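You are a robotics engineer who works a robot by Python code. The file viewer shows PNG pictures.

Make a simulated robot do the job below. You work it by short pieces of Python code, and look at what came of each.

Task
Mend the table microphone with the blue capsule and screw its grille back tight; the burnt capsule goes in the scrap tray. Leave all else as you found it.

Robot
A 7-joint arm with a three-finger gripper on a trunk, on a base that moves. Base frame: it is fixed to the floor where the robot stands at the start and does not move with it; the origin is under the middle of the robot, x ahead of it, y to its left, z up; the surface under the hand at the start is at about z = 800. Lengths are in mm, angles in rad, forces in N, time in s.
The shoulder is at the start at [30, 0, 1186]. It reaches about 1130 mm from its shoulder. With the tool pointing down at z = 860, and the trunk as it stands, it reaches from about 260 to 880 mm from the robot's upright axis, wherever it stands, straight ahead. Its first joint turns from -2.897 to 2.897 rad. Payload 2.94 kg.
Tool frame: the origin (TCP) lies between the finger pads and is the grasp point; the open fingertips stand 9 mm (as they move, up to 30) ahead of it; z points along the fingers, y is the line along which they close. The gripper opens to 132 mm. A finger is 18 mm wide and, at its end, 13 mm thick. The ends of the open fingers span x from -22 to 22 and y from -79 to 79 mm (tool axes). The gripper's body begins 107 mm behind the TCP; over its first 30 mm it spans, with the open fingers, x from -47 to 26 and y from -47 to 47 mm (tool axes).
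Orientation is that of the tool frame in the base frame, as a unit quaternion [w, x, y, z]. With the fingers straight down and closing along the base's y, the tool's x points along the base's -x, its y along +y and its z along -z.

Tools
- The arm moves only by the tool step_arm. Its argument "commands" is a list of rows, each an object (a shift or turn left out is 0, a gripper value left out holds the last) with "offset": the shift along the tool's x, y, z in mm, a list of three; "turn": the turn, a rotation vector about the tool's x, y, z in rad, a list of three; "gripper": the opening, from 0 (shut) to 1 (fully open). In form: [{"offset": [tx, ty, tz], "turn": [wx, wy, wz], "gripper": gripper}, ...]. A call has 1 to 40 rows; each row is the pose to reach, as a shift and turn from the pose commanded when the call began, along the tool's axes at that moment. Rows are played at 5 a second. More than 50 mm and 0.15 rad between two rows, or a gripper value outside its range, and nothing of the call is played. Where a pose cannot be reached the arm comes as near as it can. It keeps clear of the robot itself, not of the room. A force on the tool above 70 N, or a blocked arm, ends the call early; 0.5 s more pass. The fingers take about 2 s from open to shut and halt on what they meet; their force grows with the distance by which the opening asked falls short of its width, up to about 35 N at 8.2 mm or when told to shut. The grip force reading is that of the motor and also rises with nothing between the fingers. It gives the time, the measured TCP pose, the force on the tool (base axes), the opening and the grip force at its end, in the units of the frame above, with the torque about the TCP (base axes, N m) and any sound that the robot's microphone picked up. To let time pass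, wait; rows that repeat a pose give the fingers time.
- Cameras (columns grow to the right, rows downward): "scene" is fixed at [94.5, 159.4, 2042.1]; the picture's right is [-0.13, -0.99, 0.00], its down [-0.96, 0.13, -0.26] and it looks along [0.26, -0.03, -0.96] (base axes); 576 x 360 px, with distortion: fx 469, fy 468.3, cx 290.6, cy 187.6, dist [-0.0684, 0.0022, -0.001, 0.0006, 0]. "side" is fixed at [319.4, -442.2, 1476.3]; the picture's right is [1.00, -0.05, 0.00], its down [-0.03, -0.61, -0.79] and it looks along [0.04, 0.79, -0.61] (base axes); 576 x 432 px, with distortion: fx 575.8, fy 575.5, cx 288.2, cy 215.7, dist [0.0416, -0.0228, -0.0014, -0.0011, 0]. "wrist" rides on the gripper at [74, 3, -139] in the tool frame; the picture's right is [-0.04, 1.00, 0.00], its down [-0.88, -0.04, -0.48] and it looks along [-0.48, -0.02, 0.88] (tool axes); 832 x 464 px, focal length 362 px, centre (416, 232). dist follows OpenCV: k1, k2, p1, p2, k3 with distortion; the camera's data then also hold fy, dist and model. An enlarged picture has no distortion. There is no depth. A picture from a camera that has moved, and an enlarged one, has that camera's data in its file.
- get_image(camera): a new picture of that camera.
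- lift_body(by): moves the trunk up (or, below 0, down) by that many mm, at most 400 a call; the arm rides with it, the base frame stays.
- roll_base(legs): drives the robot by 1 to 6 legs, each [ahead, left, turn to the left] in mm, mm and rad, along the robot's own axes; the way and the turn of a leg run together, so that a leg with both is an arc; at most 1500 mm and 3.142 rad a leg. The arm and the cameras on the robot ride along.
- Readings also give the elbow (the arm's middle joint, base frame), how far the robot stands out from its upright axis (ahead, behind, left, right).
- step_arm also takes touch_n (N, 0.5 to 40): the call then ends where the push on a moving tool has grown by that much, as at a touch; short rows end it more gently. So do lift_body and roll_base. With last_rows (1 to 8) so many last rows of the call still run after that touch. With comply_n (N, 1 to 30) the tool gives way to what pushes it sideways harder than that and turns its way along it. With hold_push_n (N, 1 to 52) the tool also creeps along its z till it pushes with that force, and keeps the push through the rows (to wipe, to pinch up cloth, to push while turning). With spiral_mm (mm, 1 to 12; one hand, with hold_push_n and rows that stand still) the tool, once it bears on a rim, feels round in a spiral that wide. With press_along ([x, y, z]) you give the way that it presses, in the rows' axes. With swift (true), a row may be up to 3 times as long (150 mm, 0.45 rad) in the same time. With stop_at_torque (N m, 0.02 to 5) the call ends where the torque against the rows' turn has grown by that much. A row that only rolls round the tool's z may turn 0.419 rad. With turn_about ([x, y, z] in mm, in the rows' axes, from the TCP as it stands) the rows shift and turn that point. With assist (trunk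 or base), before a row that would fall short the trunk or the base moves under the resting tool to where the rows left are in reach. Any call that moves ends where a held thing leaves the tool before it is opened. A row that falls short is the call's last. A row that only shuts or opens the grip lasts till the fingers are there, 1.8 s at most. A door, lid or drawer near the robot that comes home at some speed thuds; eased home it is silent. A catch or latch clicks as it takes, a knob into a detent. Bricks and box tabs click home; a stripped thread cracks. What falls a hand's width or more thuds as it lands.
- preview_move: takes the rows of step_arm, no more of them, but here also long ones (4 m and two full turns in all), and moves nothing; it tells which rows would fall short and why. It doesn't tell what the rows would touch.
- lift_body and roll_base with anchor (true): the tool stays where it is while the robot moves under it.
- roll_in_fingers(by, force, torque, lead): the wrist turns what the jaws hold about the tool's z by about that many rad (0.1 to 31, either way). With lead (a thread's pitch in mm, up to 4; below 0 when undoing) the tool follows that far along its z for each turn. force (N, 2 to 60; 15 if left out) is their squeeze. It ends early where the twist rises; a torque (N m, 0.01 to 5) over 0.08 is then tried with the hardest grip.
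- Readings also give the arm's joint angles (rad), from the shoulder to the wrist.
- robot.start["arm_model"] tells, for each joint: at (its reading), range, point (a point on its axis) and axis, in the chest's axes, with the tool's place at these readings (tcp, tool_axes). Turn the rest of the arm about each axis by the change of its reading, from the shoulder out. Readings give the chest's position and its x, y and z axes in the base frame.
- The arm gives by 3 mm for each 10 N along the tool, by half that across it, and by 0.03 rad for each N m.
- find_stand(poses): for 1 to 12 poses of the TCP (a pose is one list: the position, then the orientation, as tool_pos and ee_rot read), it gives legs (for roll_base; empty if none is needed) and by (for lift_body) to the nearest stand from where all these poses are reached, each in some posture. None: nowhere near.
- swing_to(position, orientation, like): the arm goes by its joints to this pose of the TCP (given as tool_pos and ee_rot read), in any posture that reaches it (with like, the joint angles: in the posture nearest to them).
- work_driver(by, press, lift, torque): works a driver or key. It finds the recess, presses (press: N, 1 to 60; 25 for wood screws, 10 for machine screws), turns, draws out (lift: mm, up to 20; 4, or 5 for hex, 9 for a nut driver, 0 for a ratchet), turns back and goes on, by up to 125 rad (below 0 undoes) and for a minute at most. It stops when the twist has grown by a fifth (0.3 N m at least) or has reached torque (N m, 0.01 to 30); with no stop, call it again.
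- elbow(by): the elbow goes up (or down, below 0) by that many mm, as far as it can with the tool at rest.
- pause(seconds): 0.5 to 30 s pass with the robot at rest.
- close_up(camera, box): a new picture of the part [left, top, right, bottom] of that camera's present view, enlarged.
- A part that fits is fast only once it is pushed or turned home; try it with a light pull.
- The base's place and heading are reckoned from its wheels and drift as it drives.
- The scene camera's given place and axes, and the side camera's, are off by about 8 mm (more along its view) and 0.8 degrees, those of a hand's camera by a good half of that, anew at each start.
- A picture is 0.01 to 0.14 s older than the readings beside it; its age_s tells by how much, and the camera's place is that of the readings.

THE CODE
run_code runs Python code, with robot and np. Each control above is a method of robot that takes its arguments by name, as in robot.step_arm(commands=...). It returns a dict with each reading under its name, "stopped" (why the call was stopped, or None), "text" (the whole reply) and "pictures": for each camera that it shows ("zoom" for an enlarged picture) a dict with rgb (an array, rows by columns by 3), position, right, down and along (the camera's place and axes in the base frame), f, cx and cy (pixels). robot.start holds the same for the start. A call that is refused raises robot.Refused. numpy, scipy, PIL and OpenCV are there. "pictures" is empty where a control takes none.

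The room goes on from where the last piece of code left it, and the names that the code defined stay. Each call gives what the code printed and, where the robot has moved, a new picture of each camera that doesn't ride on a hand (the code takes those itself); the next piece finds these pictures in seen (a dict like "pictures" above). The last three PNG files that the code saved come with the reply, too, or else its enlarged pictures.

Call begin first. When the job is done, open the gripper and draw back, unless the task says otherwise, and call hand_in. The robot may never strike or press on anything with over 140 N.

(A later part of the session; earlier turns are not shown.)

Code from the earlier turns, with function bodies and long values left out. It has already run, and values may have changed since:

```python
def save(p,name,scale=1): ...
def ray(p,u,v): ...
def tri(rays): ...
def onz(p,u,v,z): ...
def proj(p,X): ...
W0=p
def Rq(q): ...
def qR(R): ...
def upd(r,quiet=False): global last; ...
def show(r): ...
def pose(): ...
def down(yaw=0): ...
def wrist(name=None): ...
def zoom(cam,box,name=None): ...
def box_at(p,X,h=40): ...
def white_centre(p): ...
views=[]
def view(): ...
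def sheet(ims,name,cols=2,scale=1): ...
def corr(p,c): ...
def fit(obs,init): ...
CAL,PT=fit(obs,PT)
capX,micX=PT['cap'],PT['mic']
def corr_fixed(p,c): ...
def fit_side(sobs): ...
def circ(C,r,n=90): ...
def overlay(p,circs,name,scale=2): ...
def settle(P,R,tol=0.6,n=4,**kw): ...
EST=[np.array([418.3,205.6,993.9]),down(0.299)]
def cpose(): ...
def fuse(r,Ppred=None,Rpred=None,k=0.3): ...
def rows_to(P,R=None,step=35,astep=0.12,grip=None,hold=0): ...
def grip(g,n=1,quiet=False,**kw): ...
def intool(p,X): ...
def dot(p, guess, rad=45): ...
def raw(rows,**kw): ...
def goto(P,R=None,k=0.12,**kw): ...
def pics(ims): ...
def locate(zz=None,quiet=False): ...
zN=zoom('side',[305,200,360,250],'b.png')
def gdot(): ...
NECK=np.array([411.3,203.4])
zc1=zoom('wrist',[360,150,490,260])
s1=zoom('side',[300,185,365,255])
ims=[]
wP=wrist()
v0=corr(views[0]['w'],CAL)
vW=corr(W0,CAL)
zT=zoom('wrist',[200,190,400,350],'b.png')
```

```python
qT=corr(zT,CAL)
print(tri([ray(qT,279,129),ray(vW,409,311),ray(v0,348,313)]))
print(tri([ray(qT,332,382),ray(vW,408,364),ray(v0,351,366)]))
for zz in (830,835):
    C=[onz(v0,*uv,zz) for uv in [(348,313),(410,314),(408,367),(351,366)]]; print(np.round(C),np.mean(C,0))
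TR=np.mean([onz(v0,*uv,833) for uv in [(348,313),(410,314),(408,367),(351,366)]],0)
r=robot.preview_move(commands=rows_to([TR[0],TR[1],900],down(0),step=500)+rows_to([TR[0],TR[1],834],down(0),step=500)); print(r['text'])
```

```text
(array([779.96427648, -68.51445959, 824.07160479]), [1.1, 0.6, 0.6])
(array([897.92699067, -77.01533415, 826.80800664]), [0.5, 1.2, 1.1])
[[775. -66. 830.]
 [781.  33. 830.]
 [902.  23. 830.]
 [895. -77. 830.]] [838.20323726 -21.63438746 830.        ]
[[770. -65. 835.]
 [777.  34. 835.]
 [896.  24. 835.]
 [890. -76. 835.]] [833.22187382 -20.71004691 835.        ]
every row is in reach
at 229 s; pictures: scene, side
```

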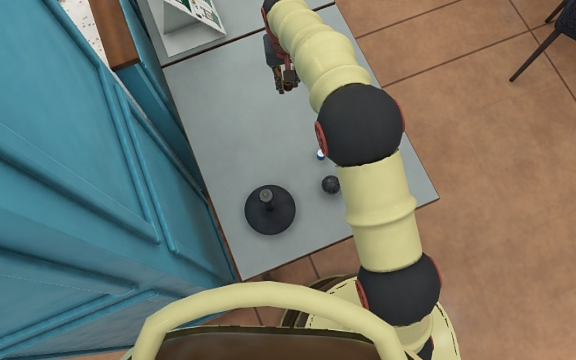

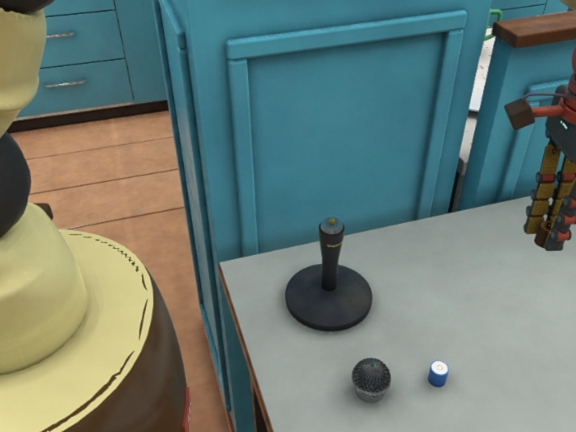

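```python
goto([836,-22,930],down(-0.07),hold=1)
goto([836,-22,862],step=20,hold=2); wrist('a.png')
r=goto([836,-22,828],step=2,hold=1,touch_n=3)
wrist('b.png')
```

```text
t 231.5 pos [835.3, -22.3, 930.7] z [ 0.002  0.002 -1.   ] yaw -0.070 F [0.4, -0.3, -0.8] T [-0.04, -0.03, -0.01] op 24.4 gf 16.5 j7 0.037 stop: None
    joints allow a turn about the tool's z of: [2.967, -2.967]
t 233.2 pos [835.5, -20.2, 860.6] z [ 0.002  0.002 -1.   ] yaw -0.070 F [-0.2, -0.3, -0.2] T [0.01, 0.01, 0.0] op 24.4 gf 16.3 j7 0.038 stop: None
    mean force: [-0.06, -0.13, -0.61] | joints allow a turn about the tool's z of: [2.967, -2.967]
t 236.7 pos [837.0, -21.5, 836.7] z [ 0.002  0.002 -1.   ] yaw -0.070 F [0.2, 0.9, -0.3] T [0.0, -0.03, 0.03] op 24.4 gf 16.5 j7 0.037 stop: stopped in row 15: the force on the tool changed by as much as was asked; the commanded pose now lies on the row's line, as far along as the tool got
    joints allow a turn about the tool's z of: [2.967, -2.967] | stopped in row 15: the force on the tool changed by as much as was asked; the commanded pose now lies on the row's line, as far along as the tool got
at 237 s; pictures: scene, side, a.png, b.png
```

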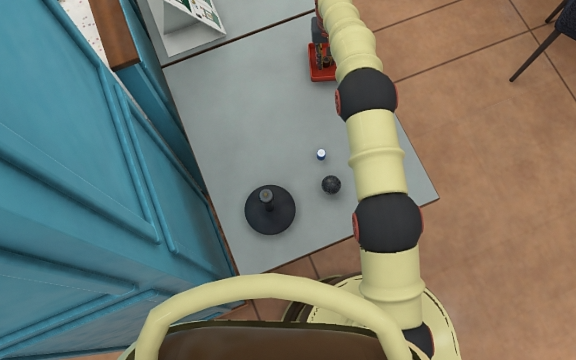

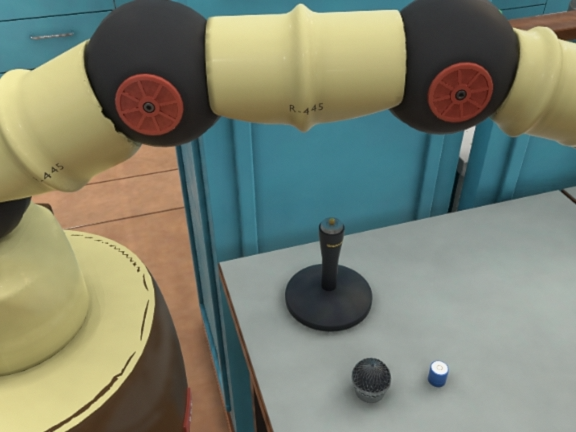

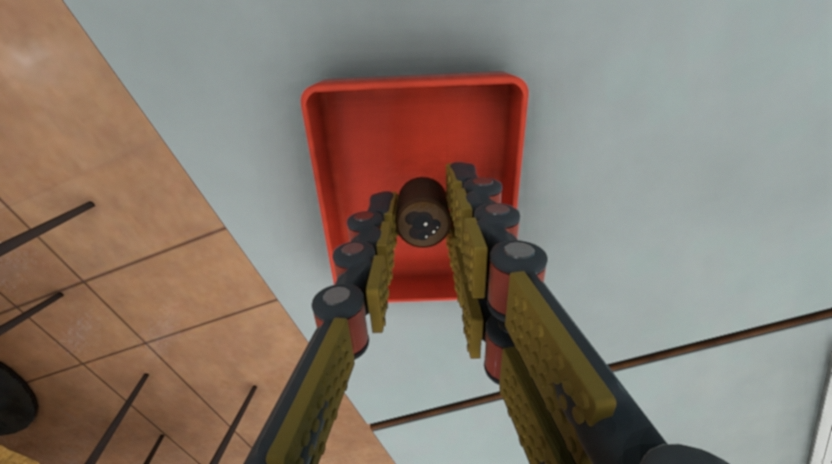

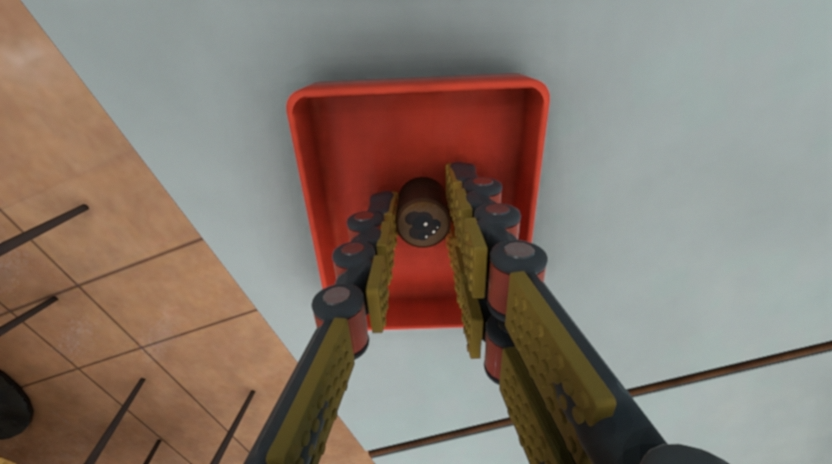

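```python
goto(EST[0]+[0,0,-0.7],hold=2,k=0)
grip(0.21,2,quiet=True); grip(0.32,2)
goto([837,-21.5,900],step=15,hold=1); wrist('a.png')
goto([700,10,940],down(0.7),hold=0,quiet=True)
goto([545.5,40.5,900],down(1.55),hold=3)
w=wrist('b.png'); zk=zoom('wrist',box_at(w,capX,40),'c.png'); e=white_centre(zk); print(e, onz(corr(zk,CAL),*e[0],831.5))
```

```text
t 237.3 pos [836.8, -22.2, 836.2] z [ 0.  0. -1.] yaw -0.070 F [-0.4, -0.4, 2.8] T [-0.01, 0.07, 0.01] op 24.4 gf 16.6 j7 0.038 stop: None
    mean force: [-0.14, 0.02, 2.54] | joints allow a turn about the tool's z of: [2.967, -2.967]
t 239.3 pos [837.3, -21.1, 835.0] z [-0.004  0.002 -1.   ] yaw -0.070 F [-0.2, -0.7, -0.6] T [0.03, 0.02, 0.0] op 41.9 gf 0.1 j7 0.04 stop: None
    mean force: [0.22, -0.2, 0.11] | joints allow a turn about the tool's z of: [2.967, -2.967]
t 240.9 pos [837.1, -23.2, 900.7] z [-0.004  0.002 -1.   ] yaw -0.070 F [-0.6, 0.4, 0.3] T [-0.02, 0.01, 0.0] op 41.9 gf 0.0 j7 0.038 stop: None
    joints allow a turn about the tool's z of: [2.967, -2.967]
t 245.2 pos [545.8, 39.6, 899.8] z [-0.003 -0.003 -1.   ] yaw 1.551 F [0.9, -0.1, 0.2] T [0.02, 0.02, 0.0] op 41.9 gf 0.0 j7 -1.471 stop: None
    mean force: [-0.8, 0.14, 0.26] | joints allow a turn about the tool's z of: [4.363, -1.396]
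((444.27032470703125, 219.94955444335938), (193.7100830078125, 204.08822631835938), 89.80873107910156) [545.46927248  39.79635443 831.5       ]
at 245 s; pictures: scene, side, a.png, b.png, c.png
```

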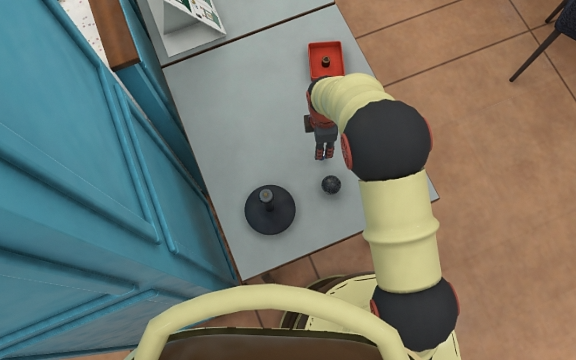

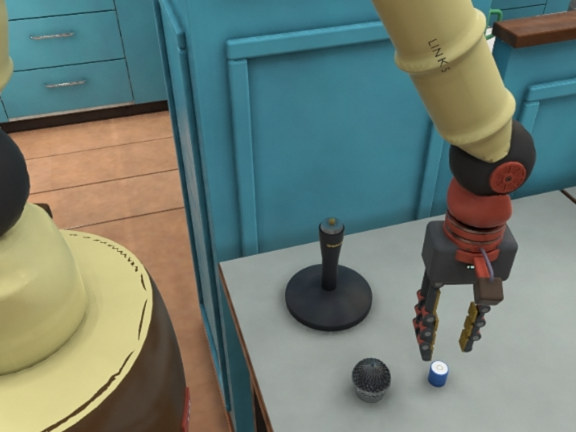

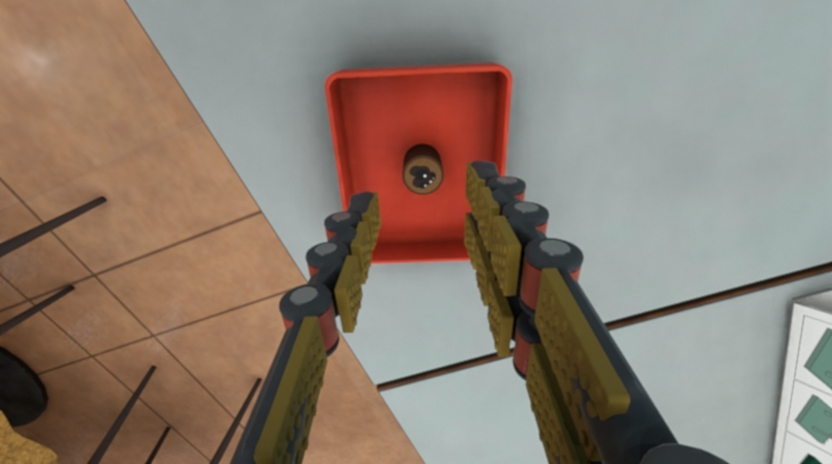

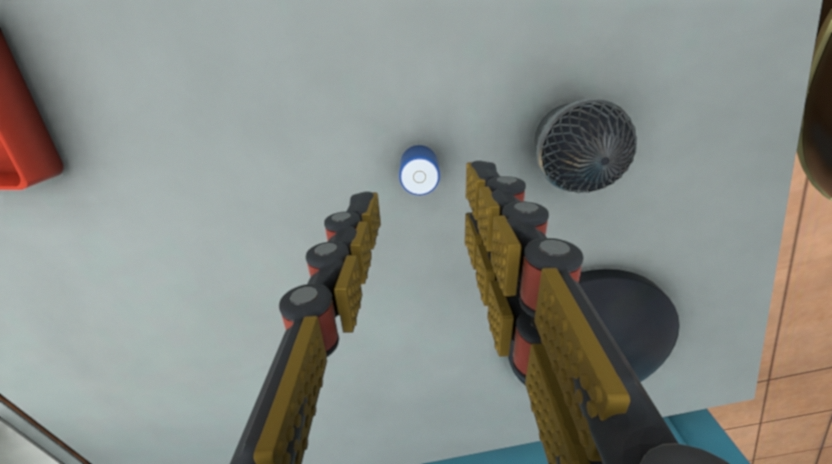

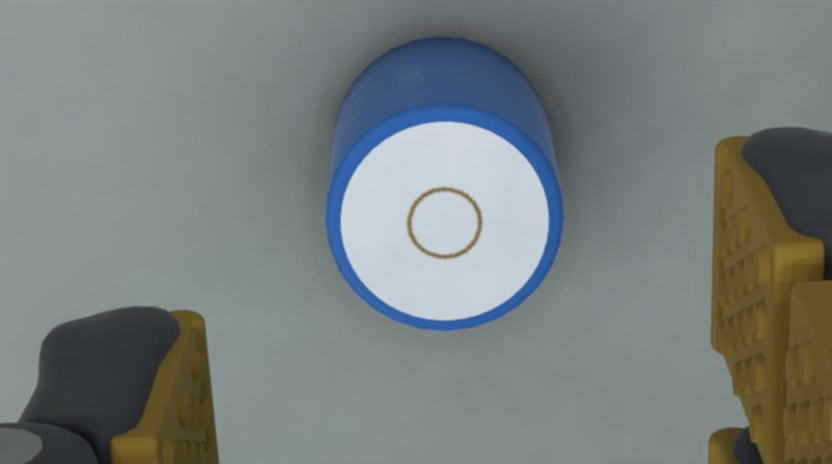

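```python
goto([545.5,40.1,850],step=15,hold=1,quiet=True)
goto([545.5,40.1,834],step=4,hold=3,touch_n=4)
zk0=zoom('wrist',[360,150,490,260]); e=white_centre(zk0); X=onz(corr(zk0,CAL),*e[0],831.5); print(e,X,intool(zk0,X))
grip(0.21,2,quiet=True); grip(0.145,4)
zk1=zoom('wrist',[360,150,490,260]); e=white_centre(zk1); X=onz(corr(zk1,CAL),*e[0],831.5); print(e,X,intool(zk1,X))
sheet([zk0['rgb'],zk1['rgb']],'a.png'); zoom('side',[400,330,480,400],'b.png')
```

```text
t 248.5 pos [543.8, 40.1, 835.4] z [-0.003 -0.003 -1.   ] yaw 1.551 F [0.2, -0.2, -0.1] T [-0.01, 0.0, 0.0] op 41.9 gf 0.1 j7 -1.468 stop: None
    mean force: [-0.17, 0.01, -0.03] | joints allow a turn about the tool's z of: [4.363, -1.396]
Traceback (most recent call last):
  File "code37", line 4, in <module>
    zk0=zoom('wrist',[360,150,490,260]); e=white_centre(zk0); X=onz(corr(zk0,CAL),*e[0],831.5); print(e,X,intool(zk0,X))
                                           ~~~~~~~~~~~~^^^^^
  File "code4", line 12, in white_centre
    c=max(cs,key=cv2.contourArea); e=cv2.fitEllipse(c); return e
ValueError: max() iterable argument is empty
at 249 s; pictures: scene, side, 270_zoom.png
```

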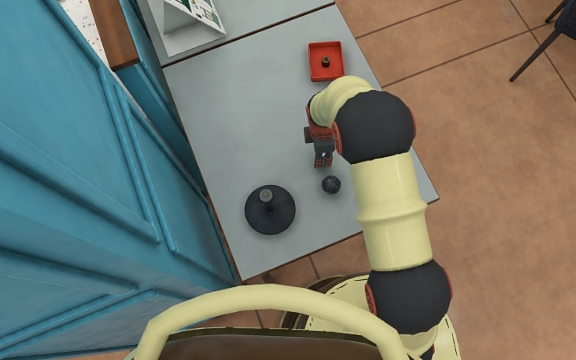

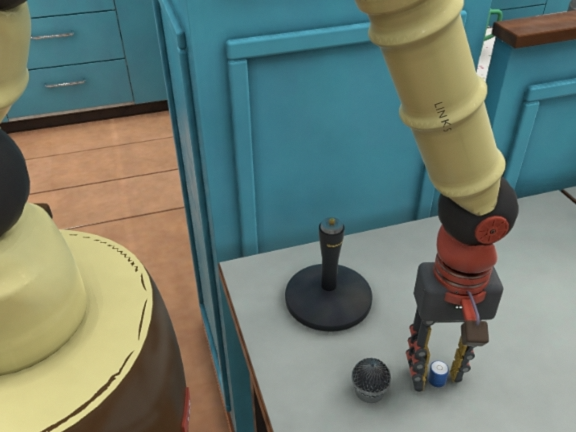

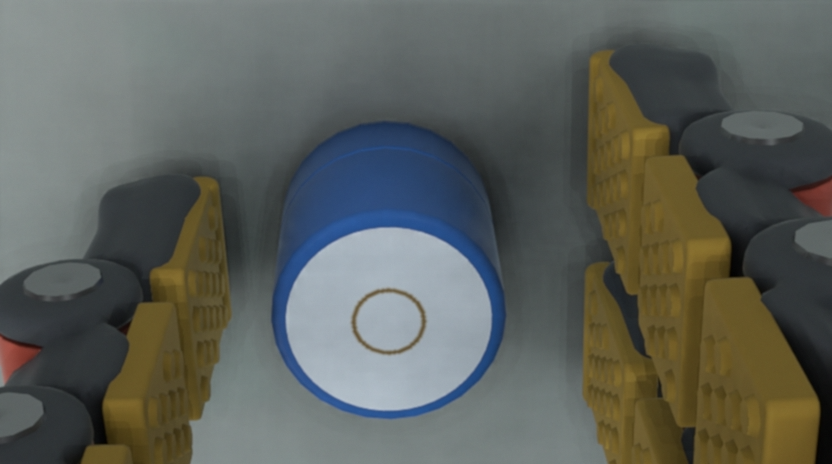

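```python
X=onz(corr(zk0,CAL),389,321,831.5); print(X,intool(zk0,X))
X=onz(corr(zc1,CAL),409,311,988.5); print('burnt',X,intool(zc1,X))
goto(EST[0]+[1.0,0,-0.5],hold=3,k=0)
grip(0.21,2,quiet=True); grip(0.145,4)
zk1=zoom('wrist',[360,150,490,260])
sheet([zc1['rgb'],zk1['rgb']],'a.png'); zoom('side',[400,330,480,400],'b.png')
```

```text
[546.66953252  39.62082359 831.5       ] [ 0.41113478 -2.88937027  3.89311373]
burnt [409.89071526 203.82901446 988.5       ] [1.18681336 0.78939086 1.59827565]
t 249.4 pos [546.8, 39.2, 833.5] z [-0.003 -0.003 -1.   ] yaw 1.551 F [-0.1, 0.3, 0.5] T [-0.01, -0.01, 0.0] op 41.9 gf 0.0 j7 -1.47 stop: None
    mean force: [0.22, -0.09, -0.09] | joints allow a turn about the tool's z of: [4.363, -1.396]
t 252.0 pos [546.7, 39.2, 833.7] z [ 0.001  0.001 -1.   ] yaw 1.551 F [-0.3, -0.3, 1.4] T [-0.03, 0.01, 0.0] op 24.0 gf 17.0 j7 -1.482 stop: None
    mean force: [0.01, 0.17, 0.91] | joints allow a turn about the tool's z of: [4.363, -1.396]
at 252 s; pictures: scene, side, a.png, b.png
```

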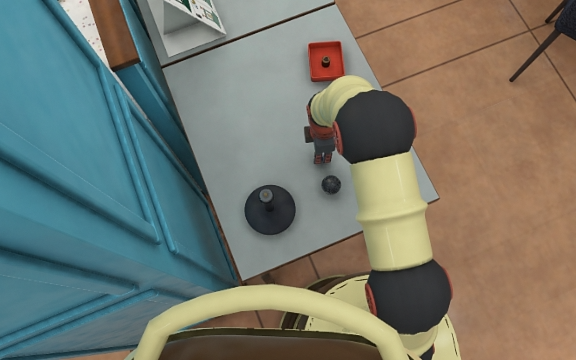

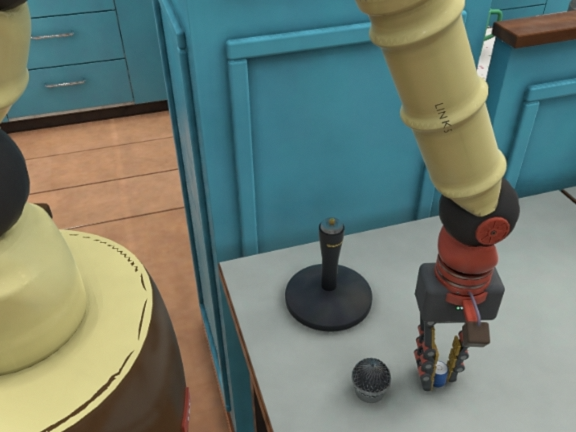

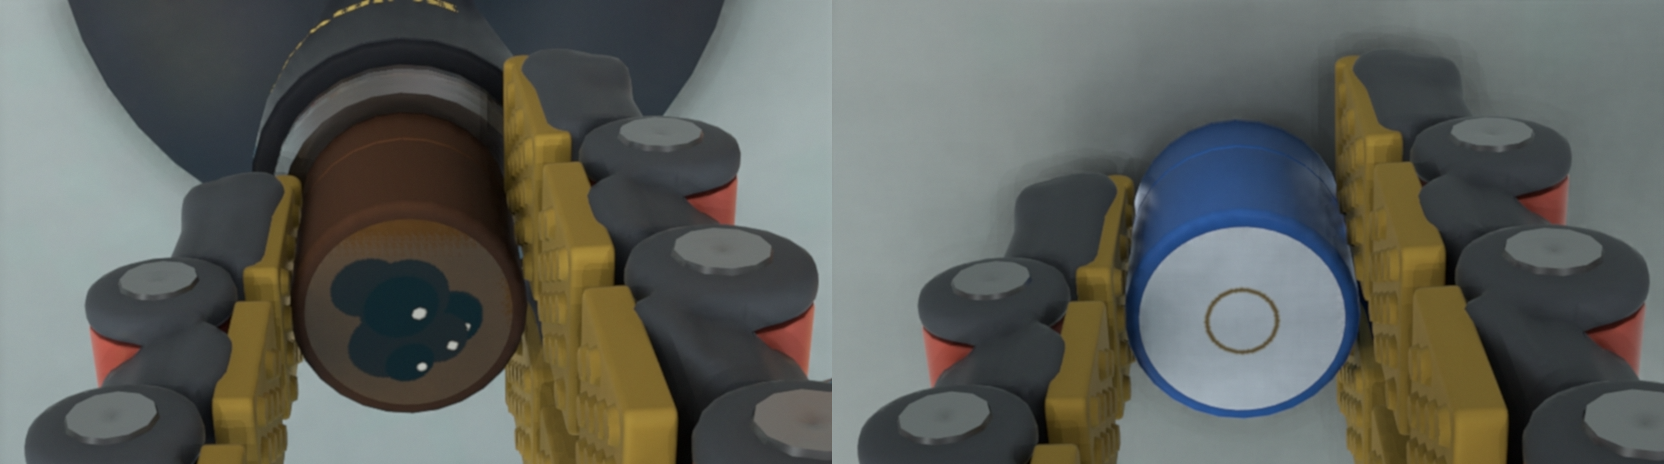

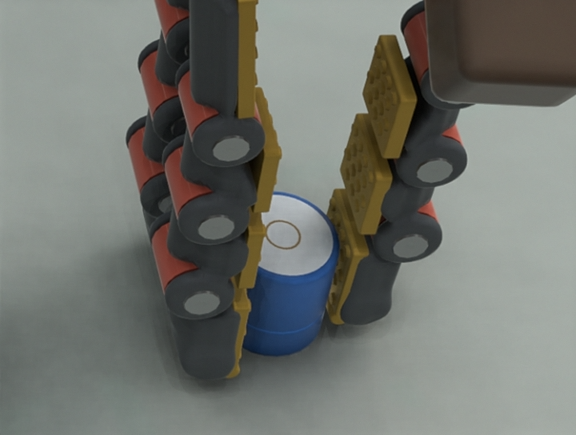

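```python
goto(EST[0]+[0,0,30],step=10,hold=0,quiet=True)
goto([545,40,1040],hold=0,quiet=True)
goto([410.9,204.0,1030],down(1.548),hold=2)
goto([410.9,204.0,1002.5],step=6,hold=4,touch_n=3)
s=zoom('side',[300,185,365,255]); zw=zoom('wrist',[360,150,490,260],'b.png')
sheet([ims[4],s['rgb']],'a.png')
```

```text
t 257.7 pos [409.0, 204.0, 1028.2] z [-0.004  0.001 -1.   ] yaw 1.548 F [0.9, 0.5, -0.5] T [0.01, 0.02, 0.02] op 24.0 gf 16.8 j7 -1.065 stop: None
    mean force: [-0.56, 0.84, -0.86] | joints allow a turn about the tool's z of: [4.014, -1.92]
t 259.7 pos [409.6, 203.7, 1001.3] z [-0.001  0.001 -1.   ] yaw 1.552 F [-0.1, -0.6, -0.4] T [0.0, 0.02, 0.04] op 24.0 gf 16.8 j7 -1.065 stop: None
    mean force: [-0.01, -0.07, -0.31] | joints allow a turn about the tool's z of: [4.014, -1.92]
at 260 s; pictures: scene, side, b.png, a.png
```

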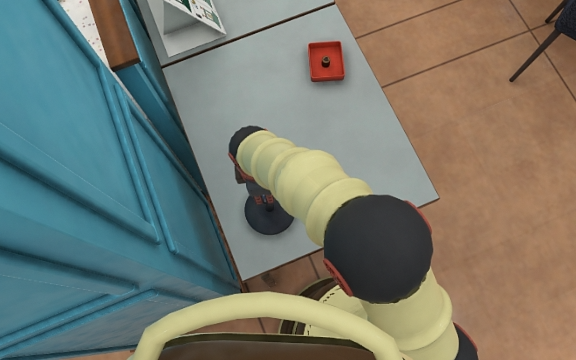

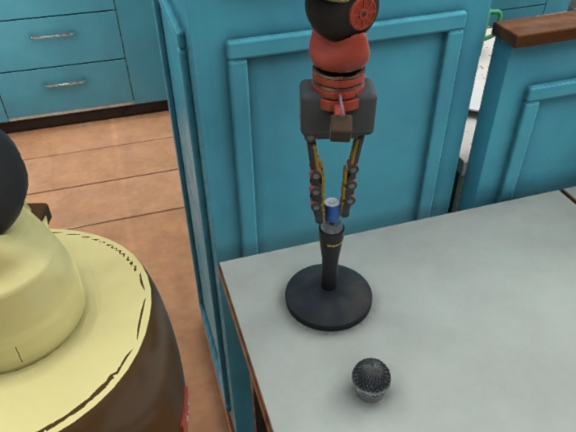

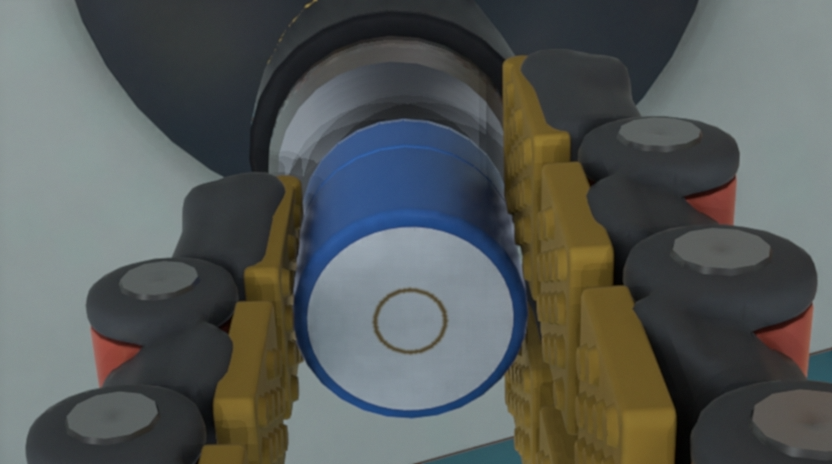

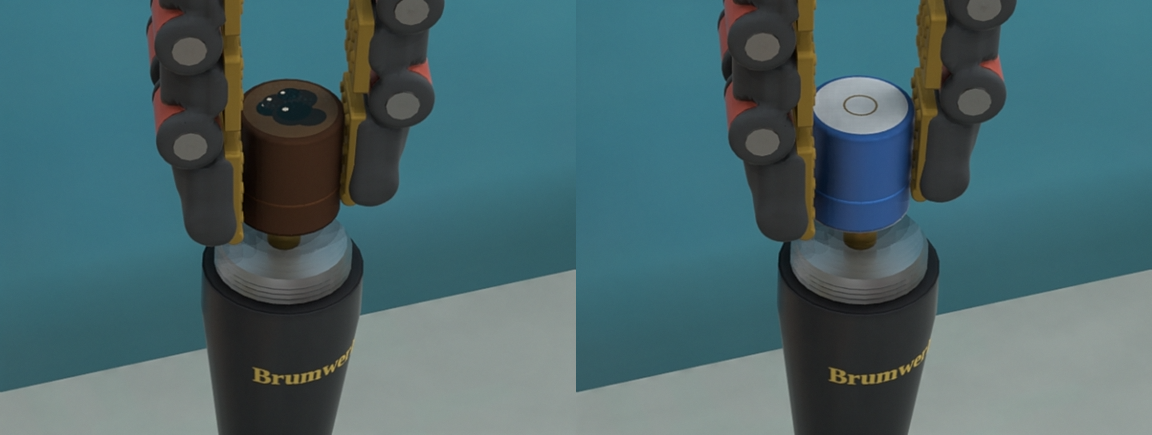

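```python
qa=corr(zc1,CAL); qb=corr(zw,CAL)
Xa=onz(qa,409,313,988.5)
# neck base front edge in each picture
ea=onz(qa,401,66,954.5); eb=onz(qb,398,38,954.5)
print('seated',Xa,ea, 'now edge',eb)
Xb=onz(qb,410,321,pose()[0][2]-2.2); print('blue axis',Xb,' neck axis from edge',eb+(Xa-ea))
nb=eb+(Xa-ea)
a=overlay(qa,[([Xa[0],Xa[1],954.5],16),([Xa[0],Xa[1],953],19)],None,1); b=overlay(qb,[([Xb[0],Xb[1],954.5],16),([Xb[0],Xb[1],953],19)],None,1)
sheet([a,b],'a.png',1,1.4)
```

```text
seated [409.90455931 204.06141664 988.5       ] [409.47418316 188.50208108 954.5       ] now edge [409.23707419 188.98461598 954.5       ]
blue axis [409.5531672  206.12803798 999.1       ]  neck axis from edge [409.66745034 204.54395155 988.5       ]
at 260 s; pictures: a.png
```

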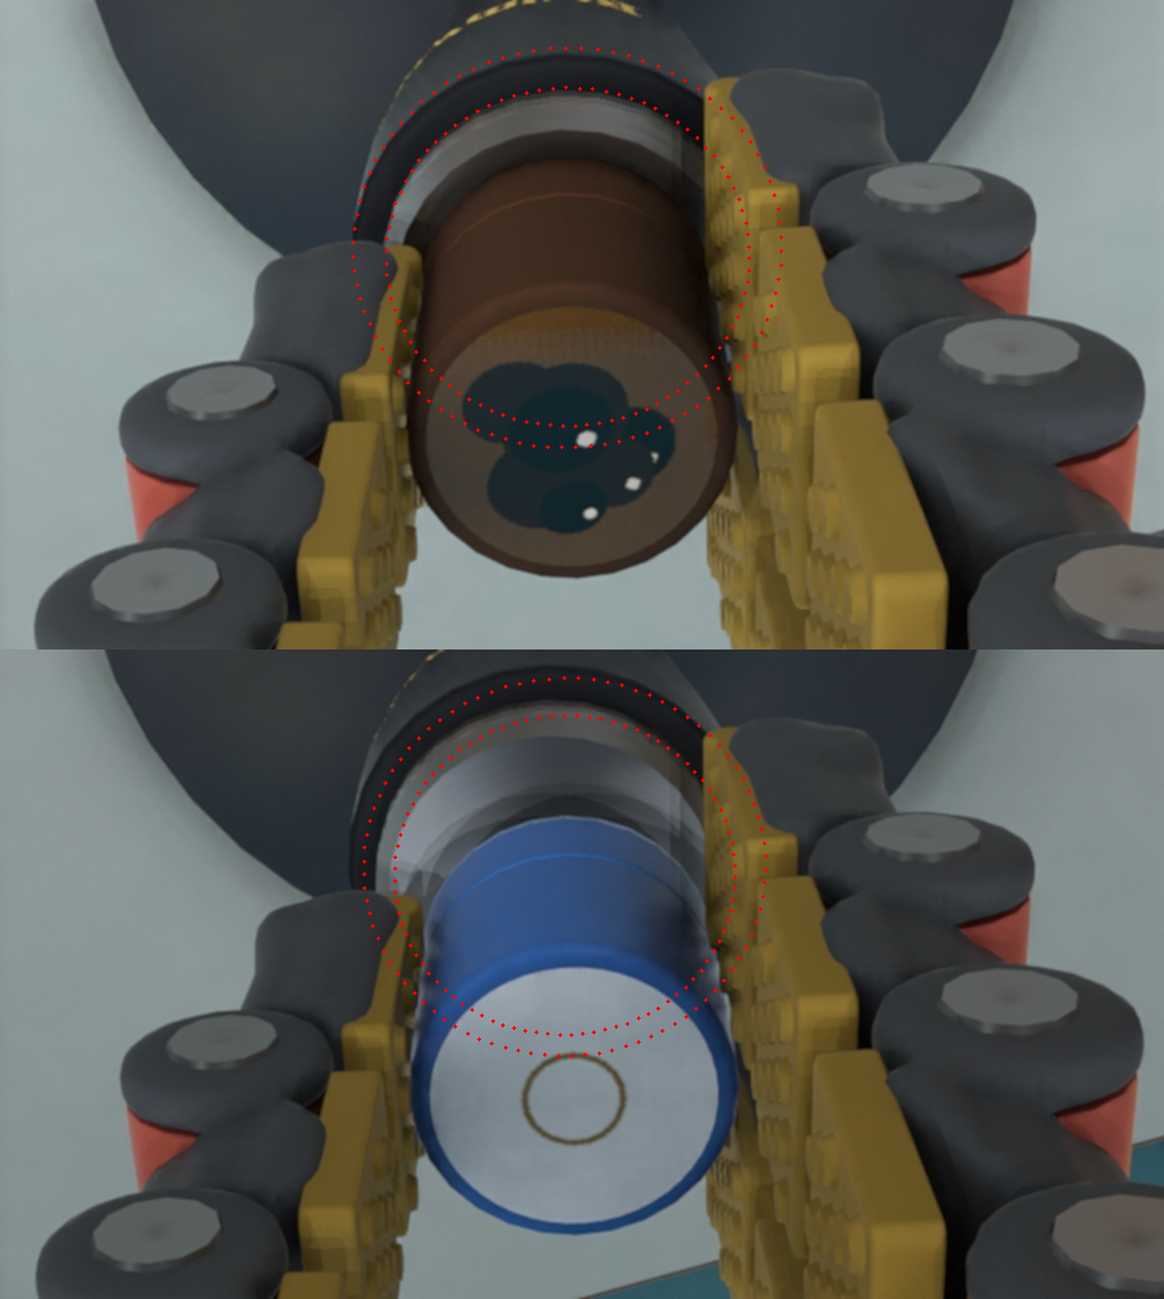

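```python
print(EST[0])
goto(EST[0]+[0.5,-1.5,0],hold=3,k=0)
r=goto(EST[0]+[0,0,-13],step=0.8,hold=1,touch_n=3,k=0)
s=zoom('side',[300,185,365,255]); zw=zoom('wrist',[360,150,490,260],'b.png')
sheet([s1['rgb'],s['rgb']],'a.png')
```

```text
[ 410.744  203.964 1002.356]
t 260.6 pos [409.7, 203.6, 1002.8] z [-0.001  0.001 -1.   ] yaw 1.552 F [-0.2, 0.3, -0.4] T [0.01, 0.0, -0.02] op 24.0 gf 16.7 j7 -1.066 stop: None
    mean force: [0.04, -0.08, -0.37] | joints allow a turn about the tool's z of: [4.014, -1.92]
t 264.7 pos [410.8, 202.3, 990.1] z [ 0.     0.003 -1.   ] yaw 1.552 F [1.6, 1.0, -2.0] T [0.01, -0.05, 0.01] op 24.0 gf 17.1 j7 -1.066 stop: stopped in row 18: the force on the tool changed by as much as was asked; the commanded pose now lies on the row's line, as far along as the tool got
    joints allow a turn about the tool's z of: [4.014, -1.92] | heard: snap | stopped in row 18: the force on the tool changed by as much as was asked; the commanded pose now lies on the row's line, as far along as the tool got
at 265 s; pictures: scene, side, b.png, a.png
```

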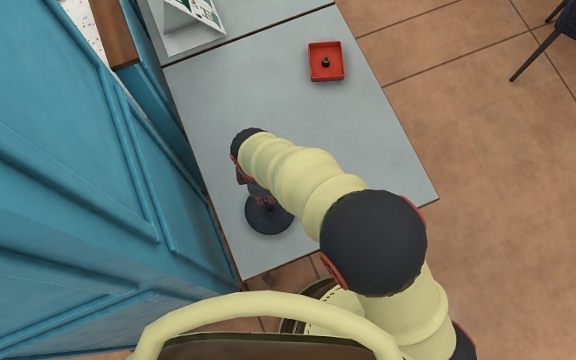

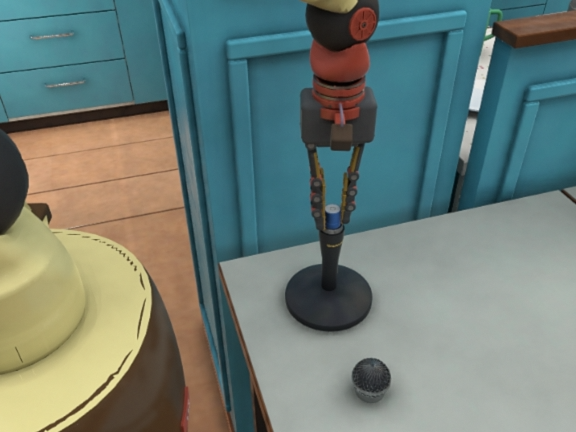

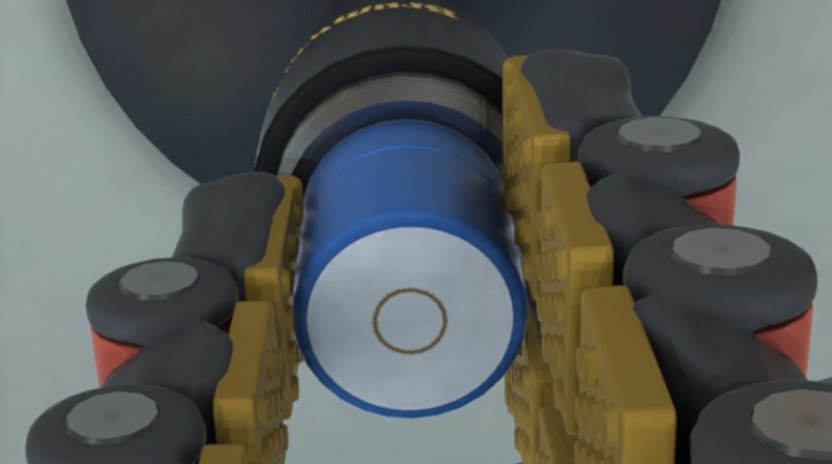

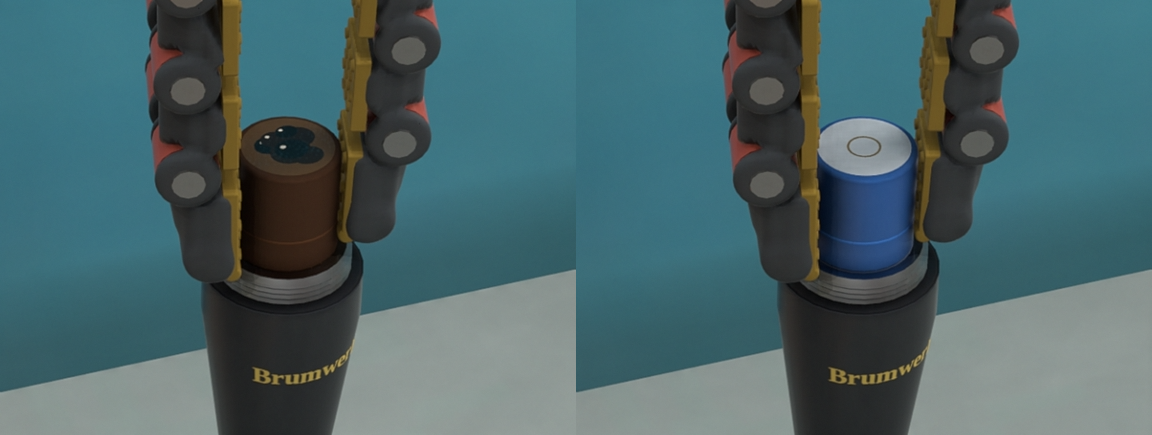

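```python
goto(EST[0]+[0,0,-2.8],step=0.7,hold=3,k=0)
goto(EST[0]+[0,0,2.0],step=0.7,hold=3,k=0)
r=goto(EST[0]+[0,0,0.9],step=0.5,hold=3,k=0)
goto(EST[0]+[0,0,-0.9],step=0.5,hold=2,k=0)
grip(0.21,2,quiet=True); grip(0.36,2)
EST[0]=np.array([411.2,202.5,990.0])
goto([411,203,1040],step=12,hold=1)
zQ=zoom('side',[305,200,360,250]); sheet([zN['rgb'],zQ['rgb']],'a.png')
```

```text
t 266.2 pos [410.8, 202.3, 990.1] z [-0.003  0.    -1.   ] yaw 1.551 F [-1.0, -1.3, 7.6] T [-0.03, -0.01, -0.04] op 24.0 gf 16.7 j7 -1.066 stop: None
    mean force: [-0.58, -0.93, 6.99] | joints allow a turn about the tool's z of: [4.014, -1.92]
t 267.5 pos [410.8, 202.3, 990.1] z [-0.001  0.001 -1.   ] yaw 1.551 F [0.3, 2.0, 3.7] T [0.02, 0.01, -0.04] op 24.0 gf 16.9 j7 -1.072 stop: None
    mean force: [-0.36, 1.75, 2.31] | joints allow a turn about the tool's z of: [4.014, -1.92]
t 268.6 pos [410.8, 202.3, 990.1] z [-0.001  0.001 -1.   ] yaw 1.551 F [0.6, 0.2, 3.0] T [0.01, -0.03, -0.03] op 24.0 gf 16.9 j7 -1.068 stop: None
    mean force: [0.29, 0.42, 1.67] | joints allow a turn about the tool's z of: [4.014, -1.92]
t 269.5 pos [410.8, 202.3, 990.1] z [-0.003  0.003 -1.   ] yaw 1.550 F [0.4, -0.2, 1.9] T [0.0, -0.02, -0.03] op 24.0 gf 16.8 j7 -1.066 stop: None
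    mean force: [0.4, -0.25, 1.93] | joints allow a turn about the tool's z of: [4.014, -1.92]
t 272.3 pos [411.9, 203.5, 990.6] z [-0.003 -0.003 -1.   ] yaw 1.550 F [0.1, 0.3, 0.1] T [0.0, 0.02, 0.03] op 47.2 gf 0.1 j7 -1.066 stop: None
    mean force: [0.21, 0.05, 0.27] | joints allow a turn about the tool's z of: [4.014, -1.92]
t 273.7 pos [410.5, 202.6, 1040.2] z [-0.003  0.    -1.   ] yaw 1.554 F [-1.1, -0.4, -0.1] T [-0.02, 0.0, 0.02] op 47.2 gf 0.0 j7 -1.065 stop: None
    joints allow a turn about the tool's z of: [4.014, -1.92]
at 274 s; pictures: scene, side, a.png
```

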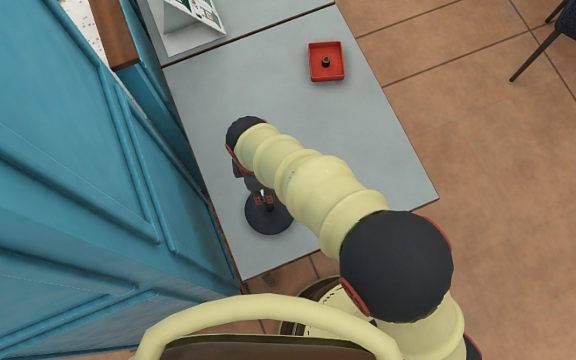

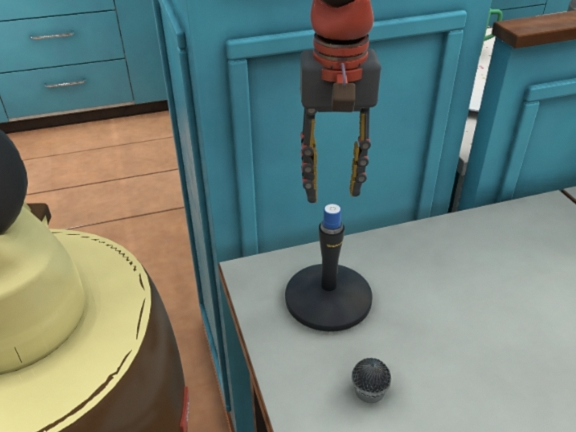

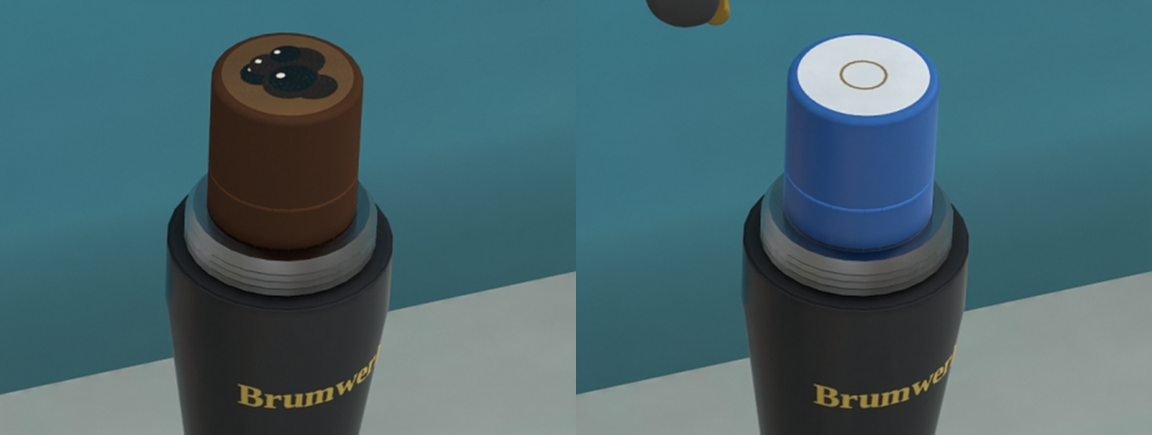

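```python
grip(0.54,2,quiet=True)
goto([450.5,30,1040],hold=0,quiet=True)
goto([450.5,30,890],down(1.55),hold=1,quiet=True)
goto([450.5,30,840],down(1.55),step=10,hold=3,touch_n=4)
g0=zoom('wrist',[350,160,500,290],'a.png')
```

```text
t 281.2 pos [448.9, 29.4, 840.9] z [ 0.001 -0.001 -1.   ] yaw 1.551 F [0.8, -1.0, 0.1] T [-0.03, 0.01, -0.02] op 71.2 gf 0.0 j7 -1.492 stop: None
    mean force: [-0.39, -0.1, 0.1] | joints allow a turn about the tool's z of: [4.363, -1.396]
at 281 s; pictures: scene, side, a.png
```

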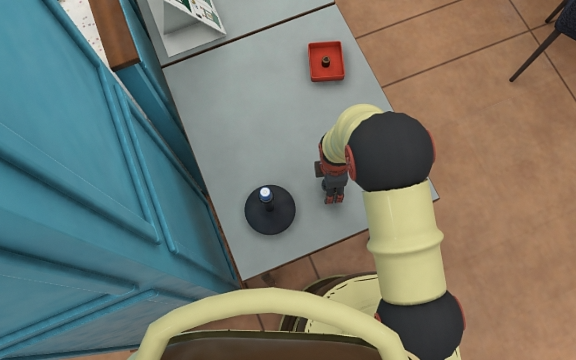

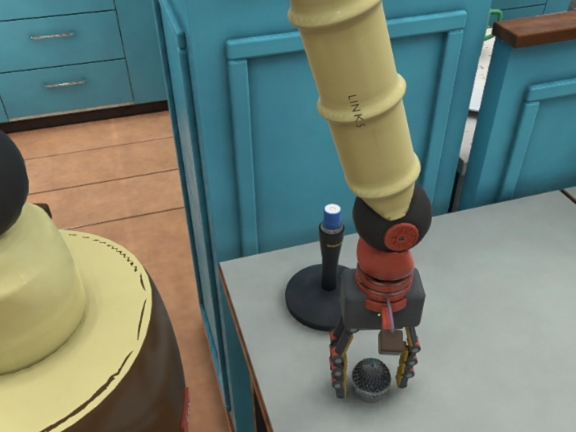

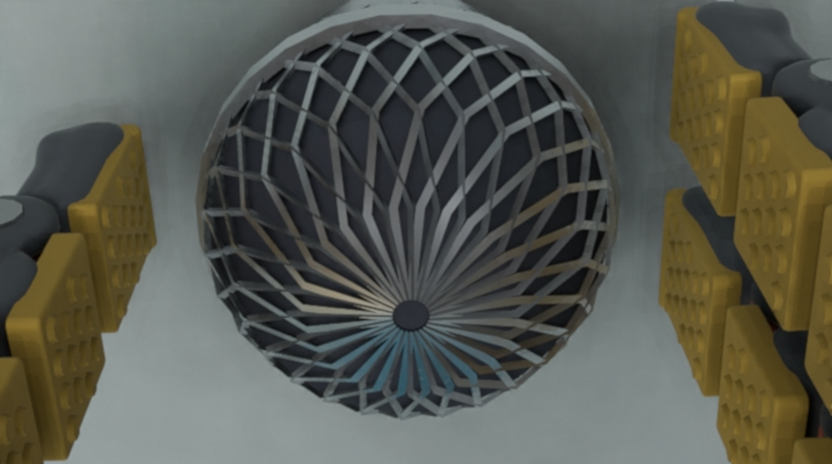

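```python
X=onz(corr(g0,CAL),410,315,859.5); print(X,intool(g0,X))
goto(EST[0]+[0,-1.5,0],hold=3,k=0)
grip(0.42,2,quiet=True); grip(0.345,4)
g1=zoom('wrist',[350,160,500,290])
r=goto(EST[0]+[0,0,20],step=5,hold=2)
g2=zoom('wrist',[350,160,500,290]); sheet([g1['rgb'],g2['rgb']],'a.png')
```

```text
[450.07730114  27.56119973 859.5       ] [  1.84117148  -1.2400418  -18.5956879 ]
t 282.1 pos [450.5, 27.9, 841.7] z [ 0.001 -0.001 -1.   ] yaw 1.551 F [0.3, 0.1, -0.2] T [-0.02, 0.0, 0.01] op 71.2 gf 0.1 j7 -1.496 stop: None
    mean force: [-0.24, -0.16, 0.22] | joints allow a turn about the tool's z of: [4.363, -1.396]
t 284.9 pos [450.4, 28.6, 840.3] z [ 0.  0. -1.] yaw 1.548 F [-0.3, 0.2, 0.3] T [-0.03, -0.03, 0.0] op 50.7 gf 17.3 j7 -1.489 stop: None
    mean force: [0.06, -0.07, 0.21] | joints allow a turn about the tool's z of: [4.363, -1.396]
t 286.2 pos [449.7, 26.5, 859.7] z [ 0.  0. -1.] yaw 1.548 F [0.4, -0.6, 0.0] T [0.01, -0.02, 0.01] op 50.7 gf 16.9 j7 -1.489 stop: None
    mean force: [-0.06, 0.23, -0.57] | joints allow a turn about the tool's z of: [4.363, -1.396]
at 286 s; pictures: scene, side, a.png
```

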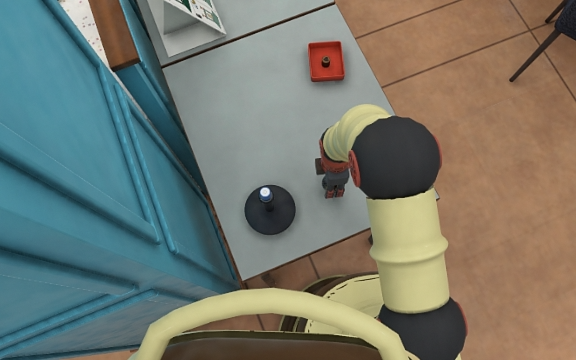

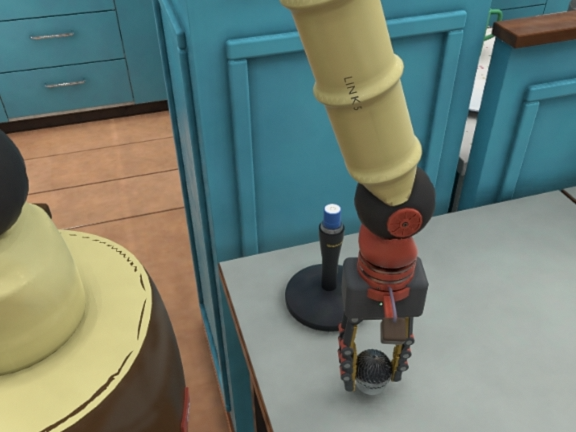

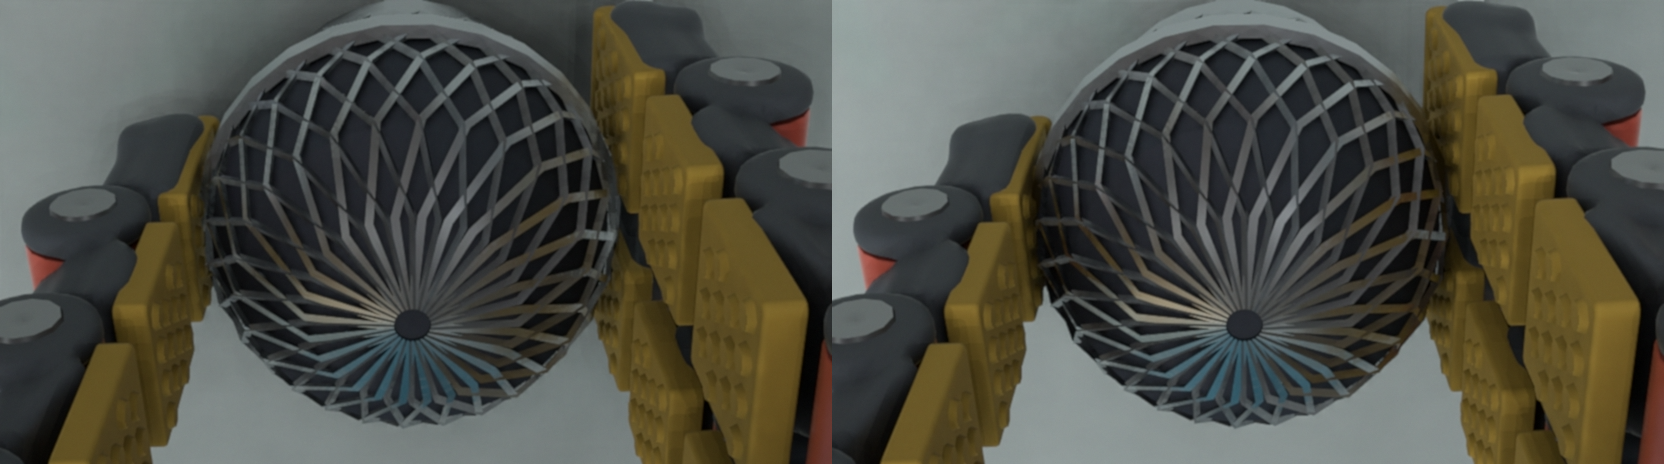

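```python
goto([450,28,1060],step=30,hold=0,quiet=True)
r=goto([411.0,203.8,1055],down(1.55),step=30,hold=2)
r=goto([411.0,203.8,1030],step=8,hold=3,touch_n=3)
sa=zoom('side',[295,165,375,255]); ga=zoom('wrist',[350,140,500,290])
if not r['stopped']:
    r=goto([411.0,203.8,1003],step=3,hold=3,touch_n=3)
sb=zoom('side',[300,185,365,255]); gb=zoom('wrist',[350,140,500,290])
sheet([sa['rgb'],sb['rgb']],'a.png'); sheet([ga['rgb'],gb['rgb']],'b.png')
```

```text
t 290.0 pos [409.2, 203.1, 1054.5] z [ 0.  0. -1.] yaw 1.548 F [-0.1, -0.2, -0.4] T [0.06, 0.0, 0.0] op 50.7 gf 16.6 j7 -1.061 stop: None
    mean force: [-0.22, 0.63, -0.76] | joints allow a turn about the tool's z of: [4.014, -1.92]
t 291.8 pos [409.8, 204.6, 1031.8] z [ 0.001 -0.001 -1.   ] yaw 1.548 F [0.0, 0.2, -0.6] T [0.03, -0.03, 0.01] op 50.7 gf 16.9 j7 -1.059 stop: None
    mean force: [0.32, 0.11, -0.67] | joints allow a turn about the tool's z of: [4.014, -1.92]
t 294.6 pos [412.9, 203.5, 1003.4] z [ 0.  0. -1.] yaw 1.548 F [0.1, -0.7, -1.0] T [0.0, 0.0, 0.04] op 50.7 gf 17.3 j7 -1.063 stop: None
    mean force: [0.07, 0.09, -0.47] | joints allow a turn about the tool's z of: [4.014, -1.92]
at 295 s; pictures: scene, side, a.png, b.png
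```

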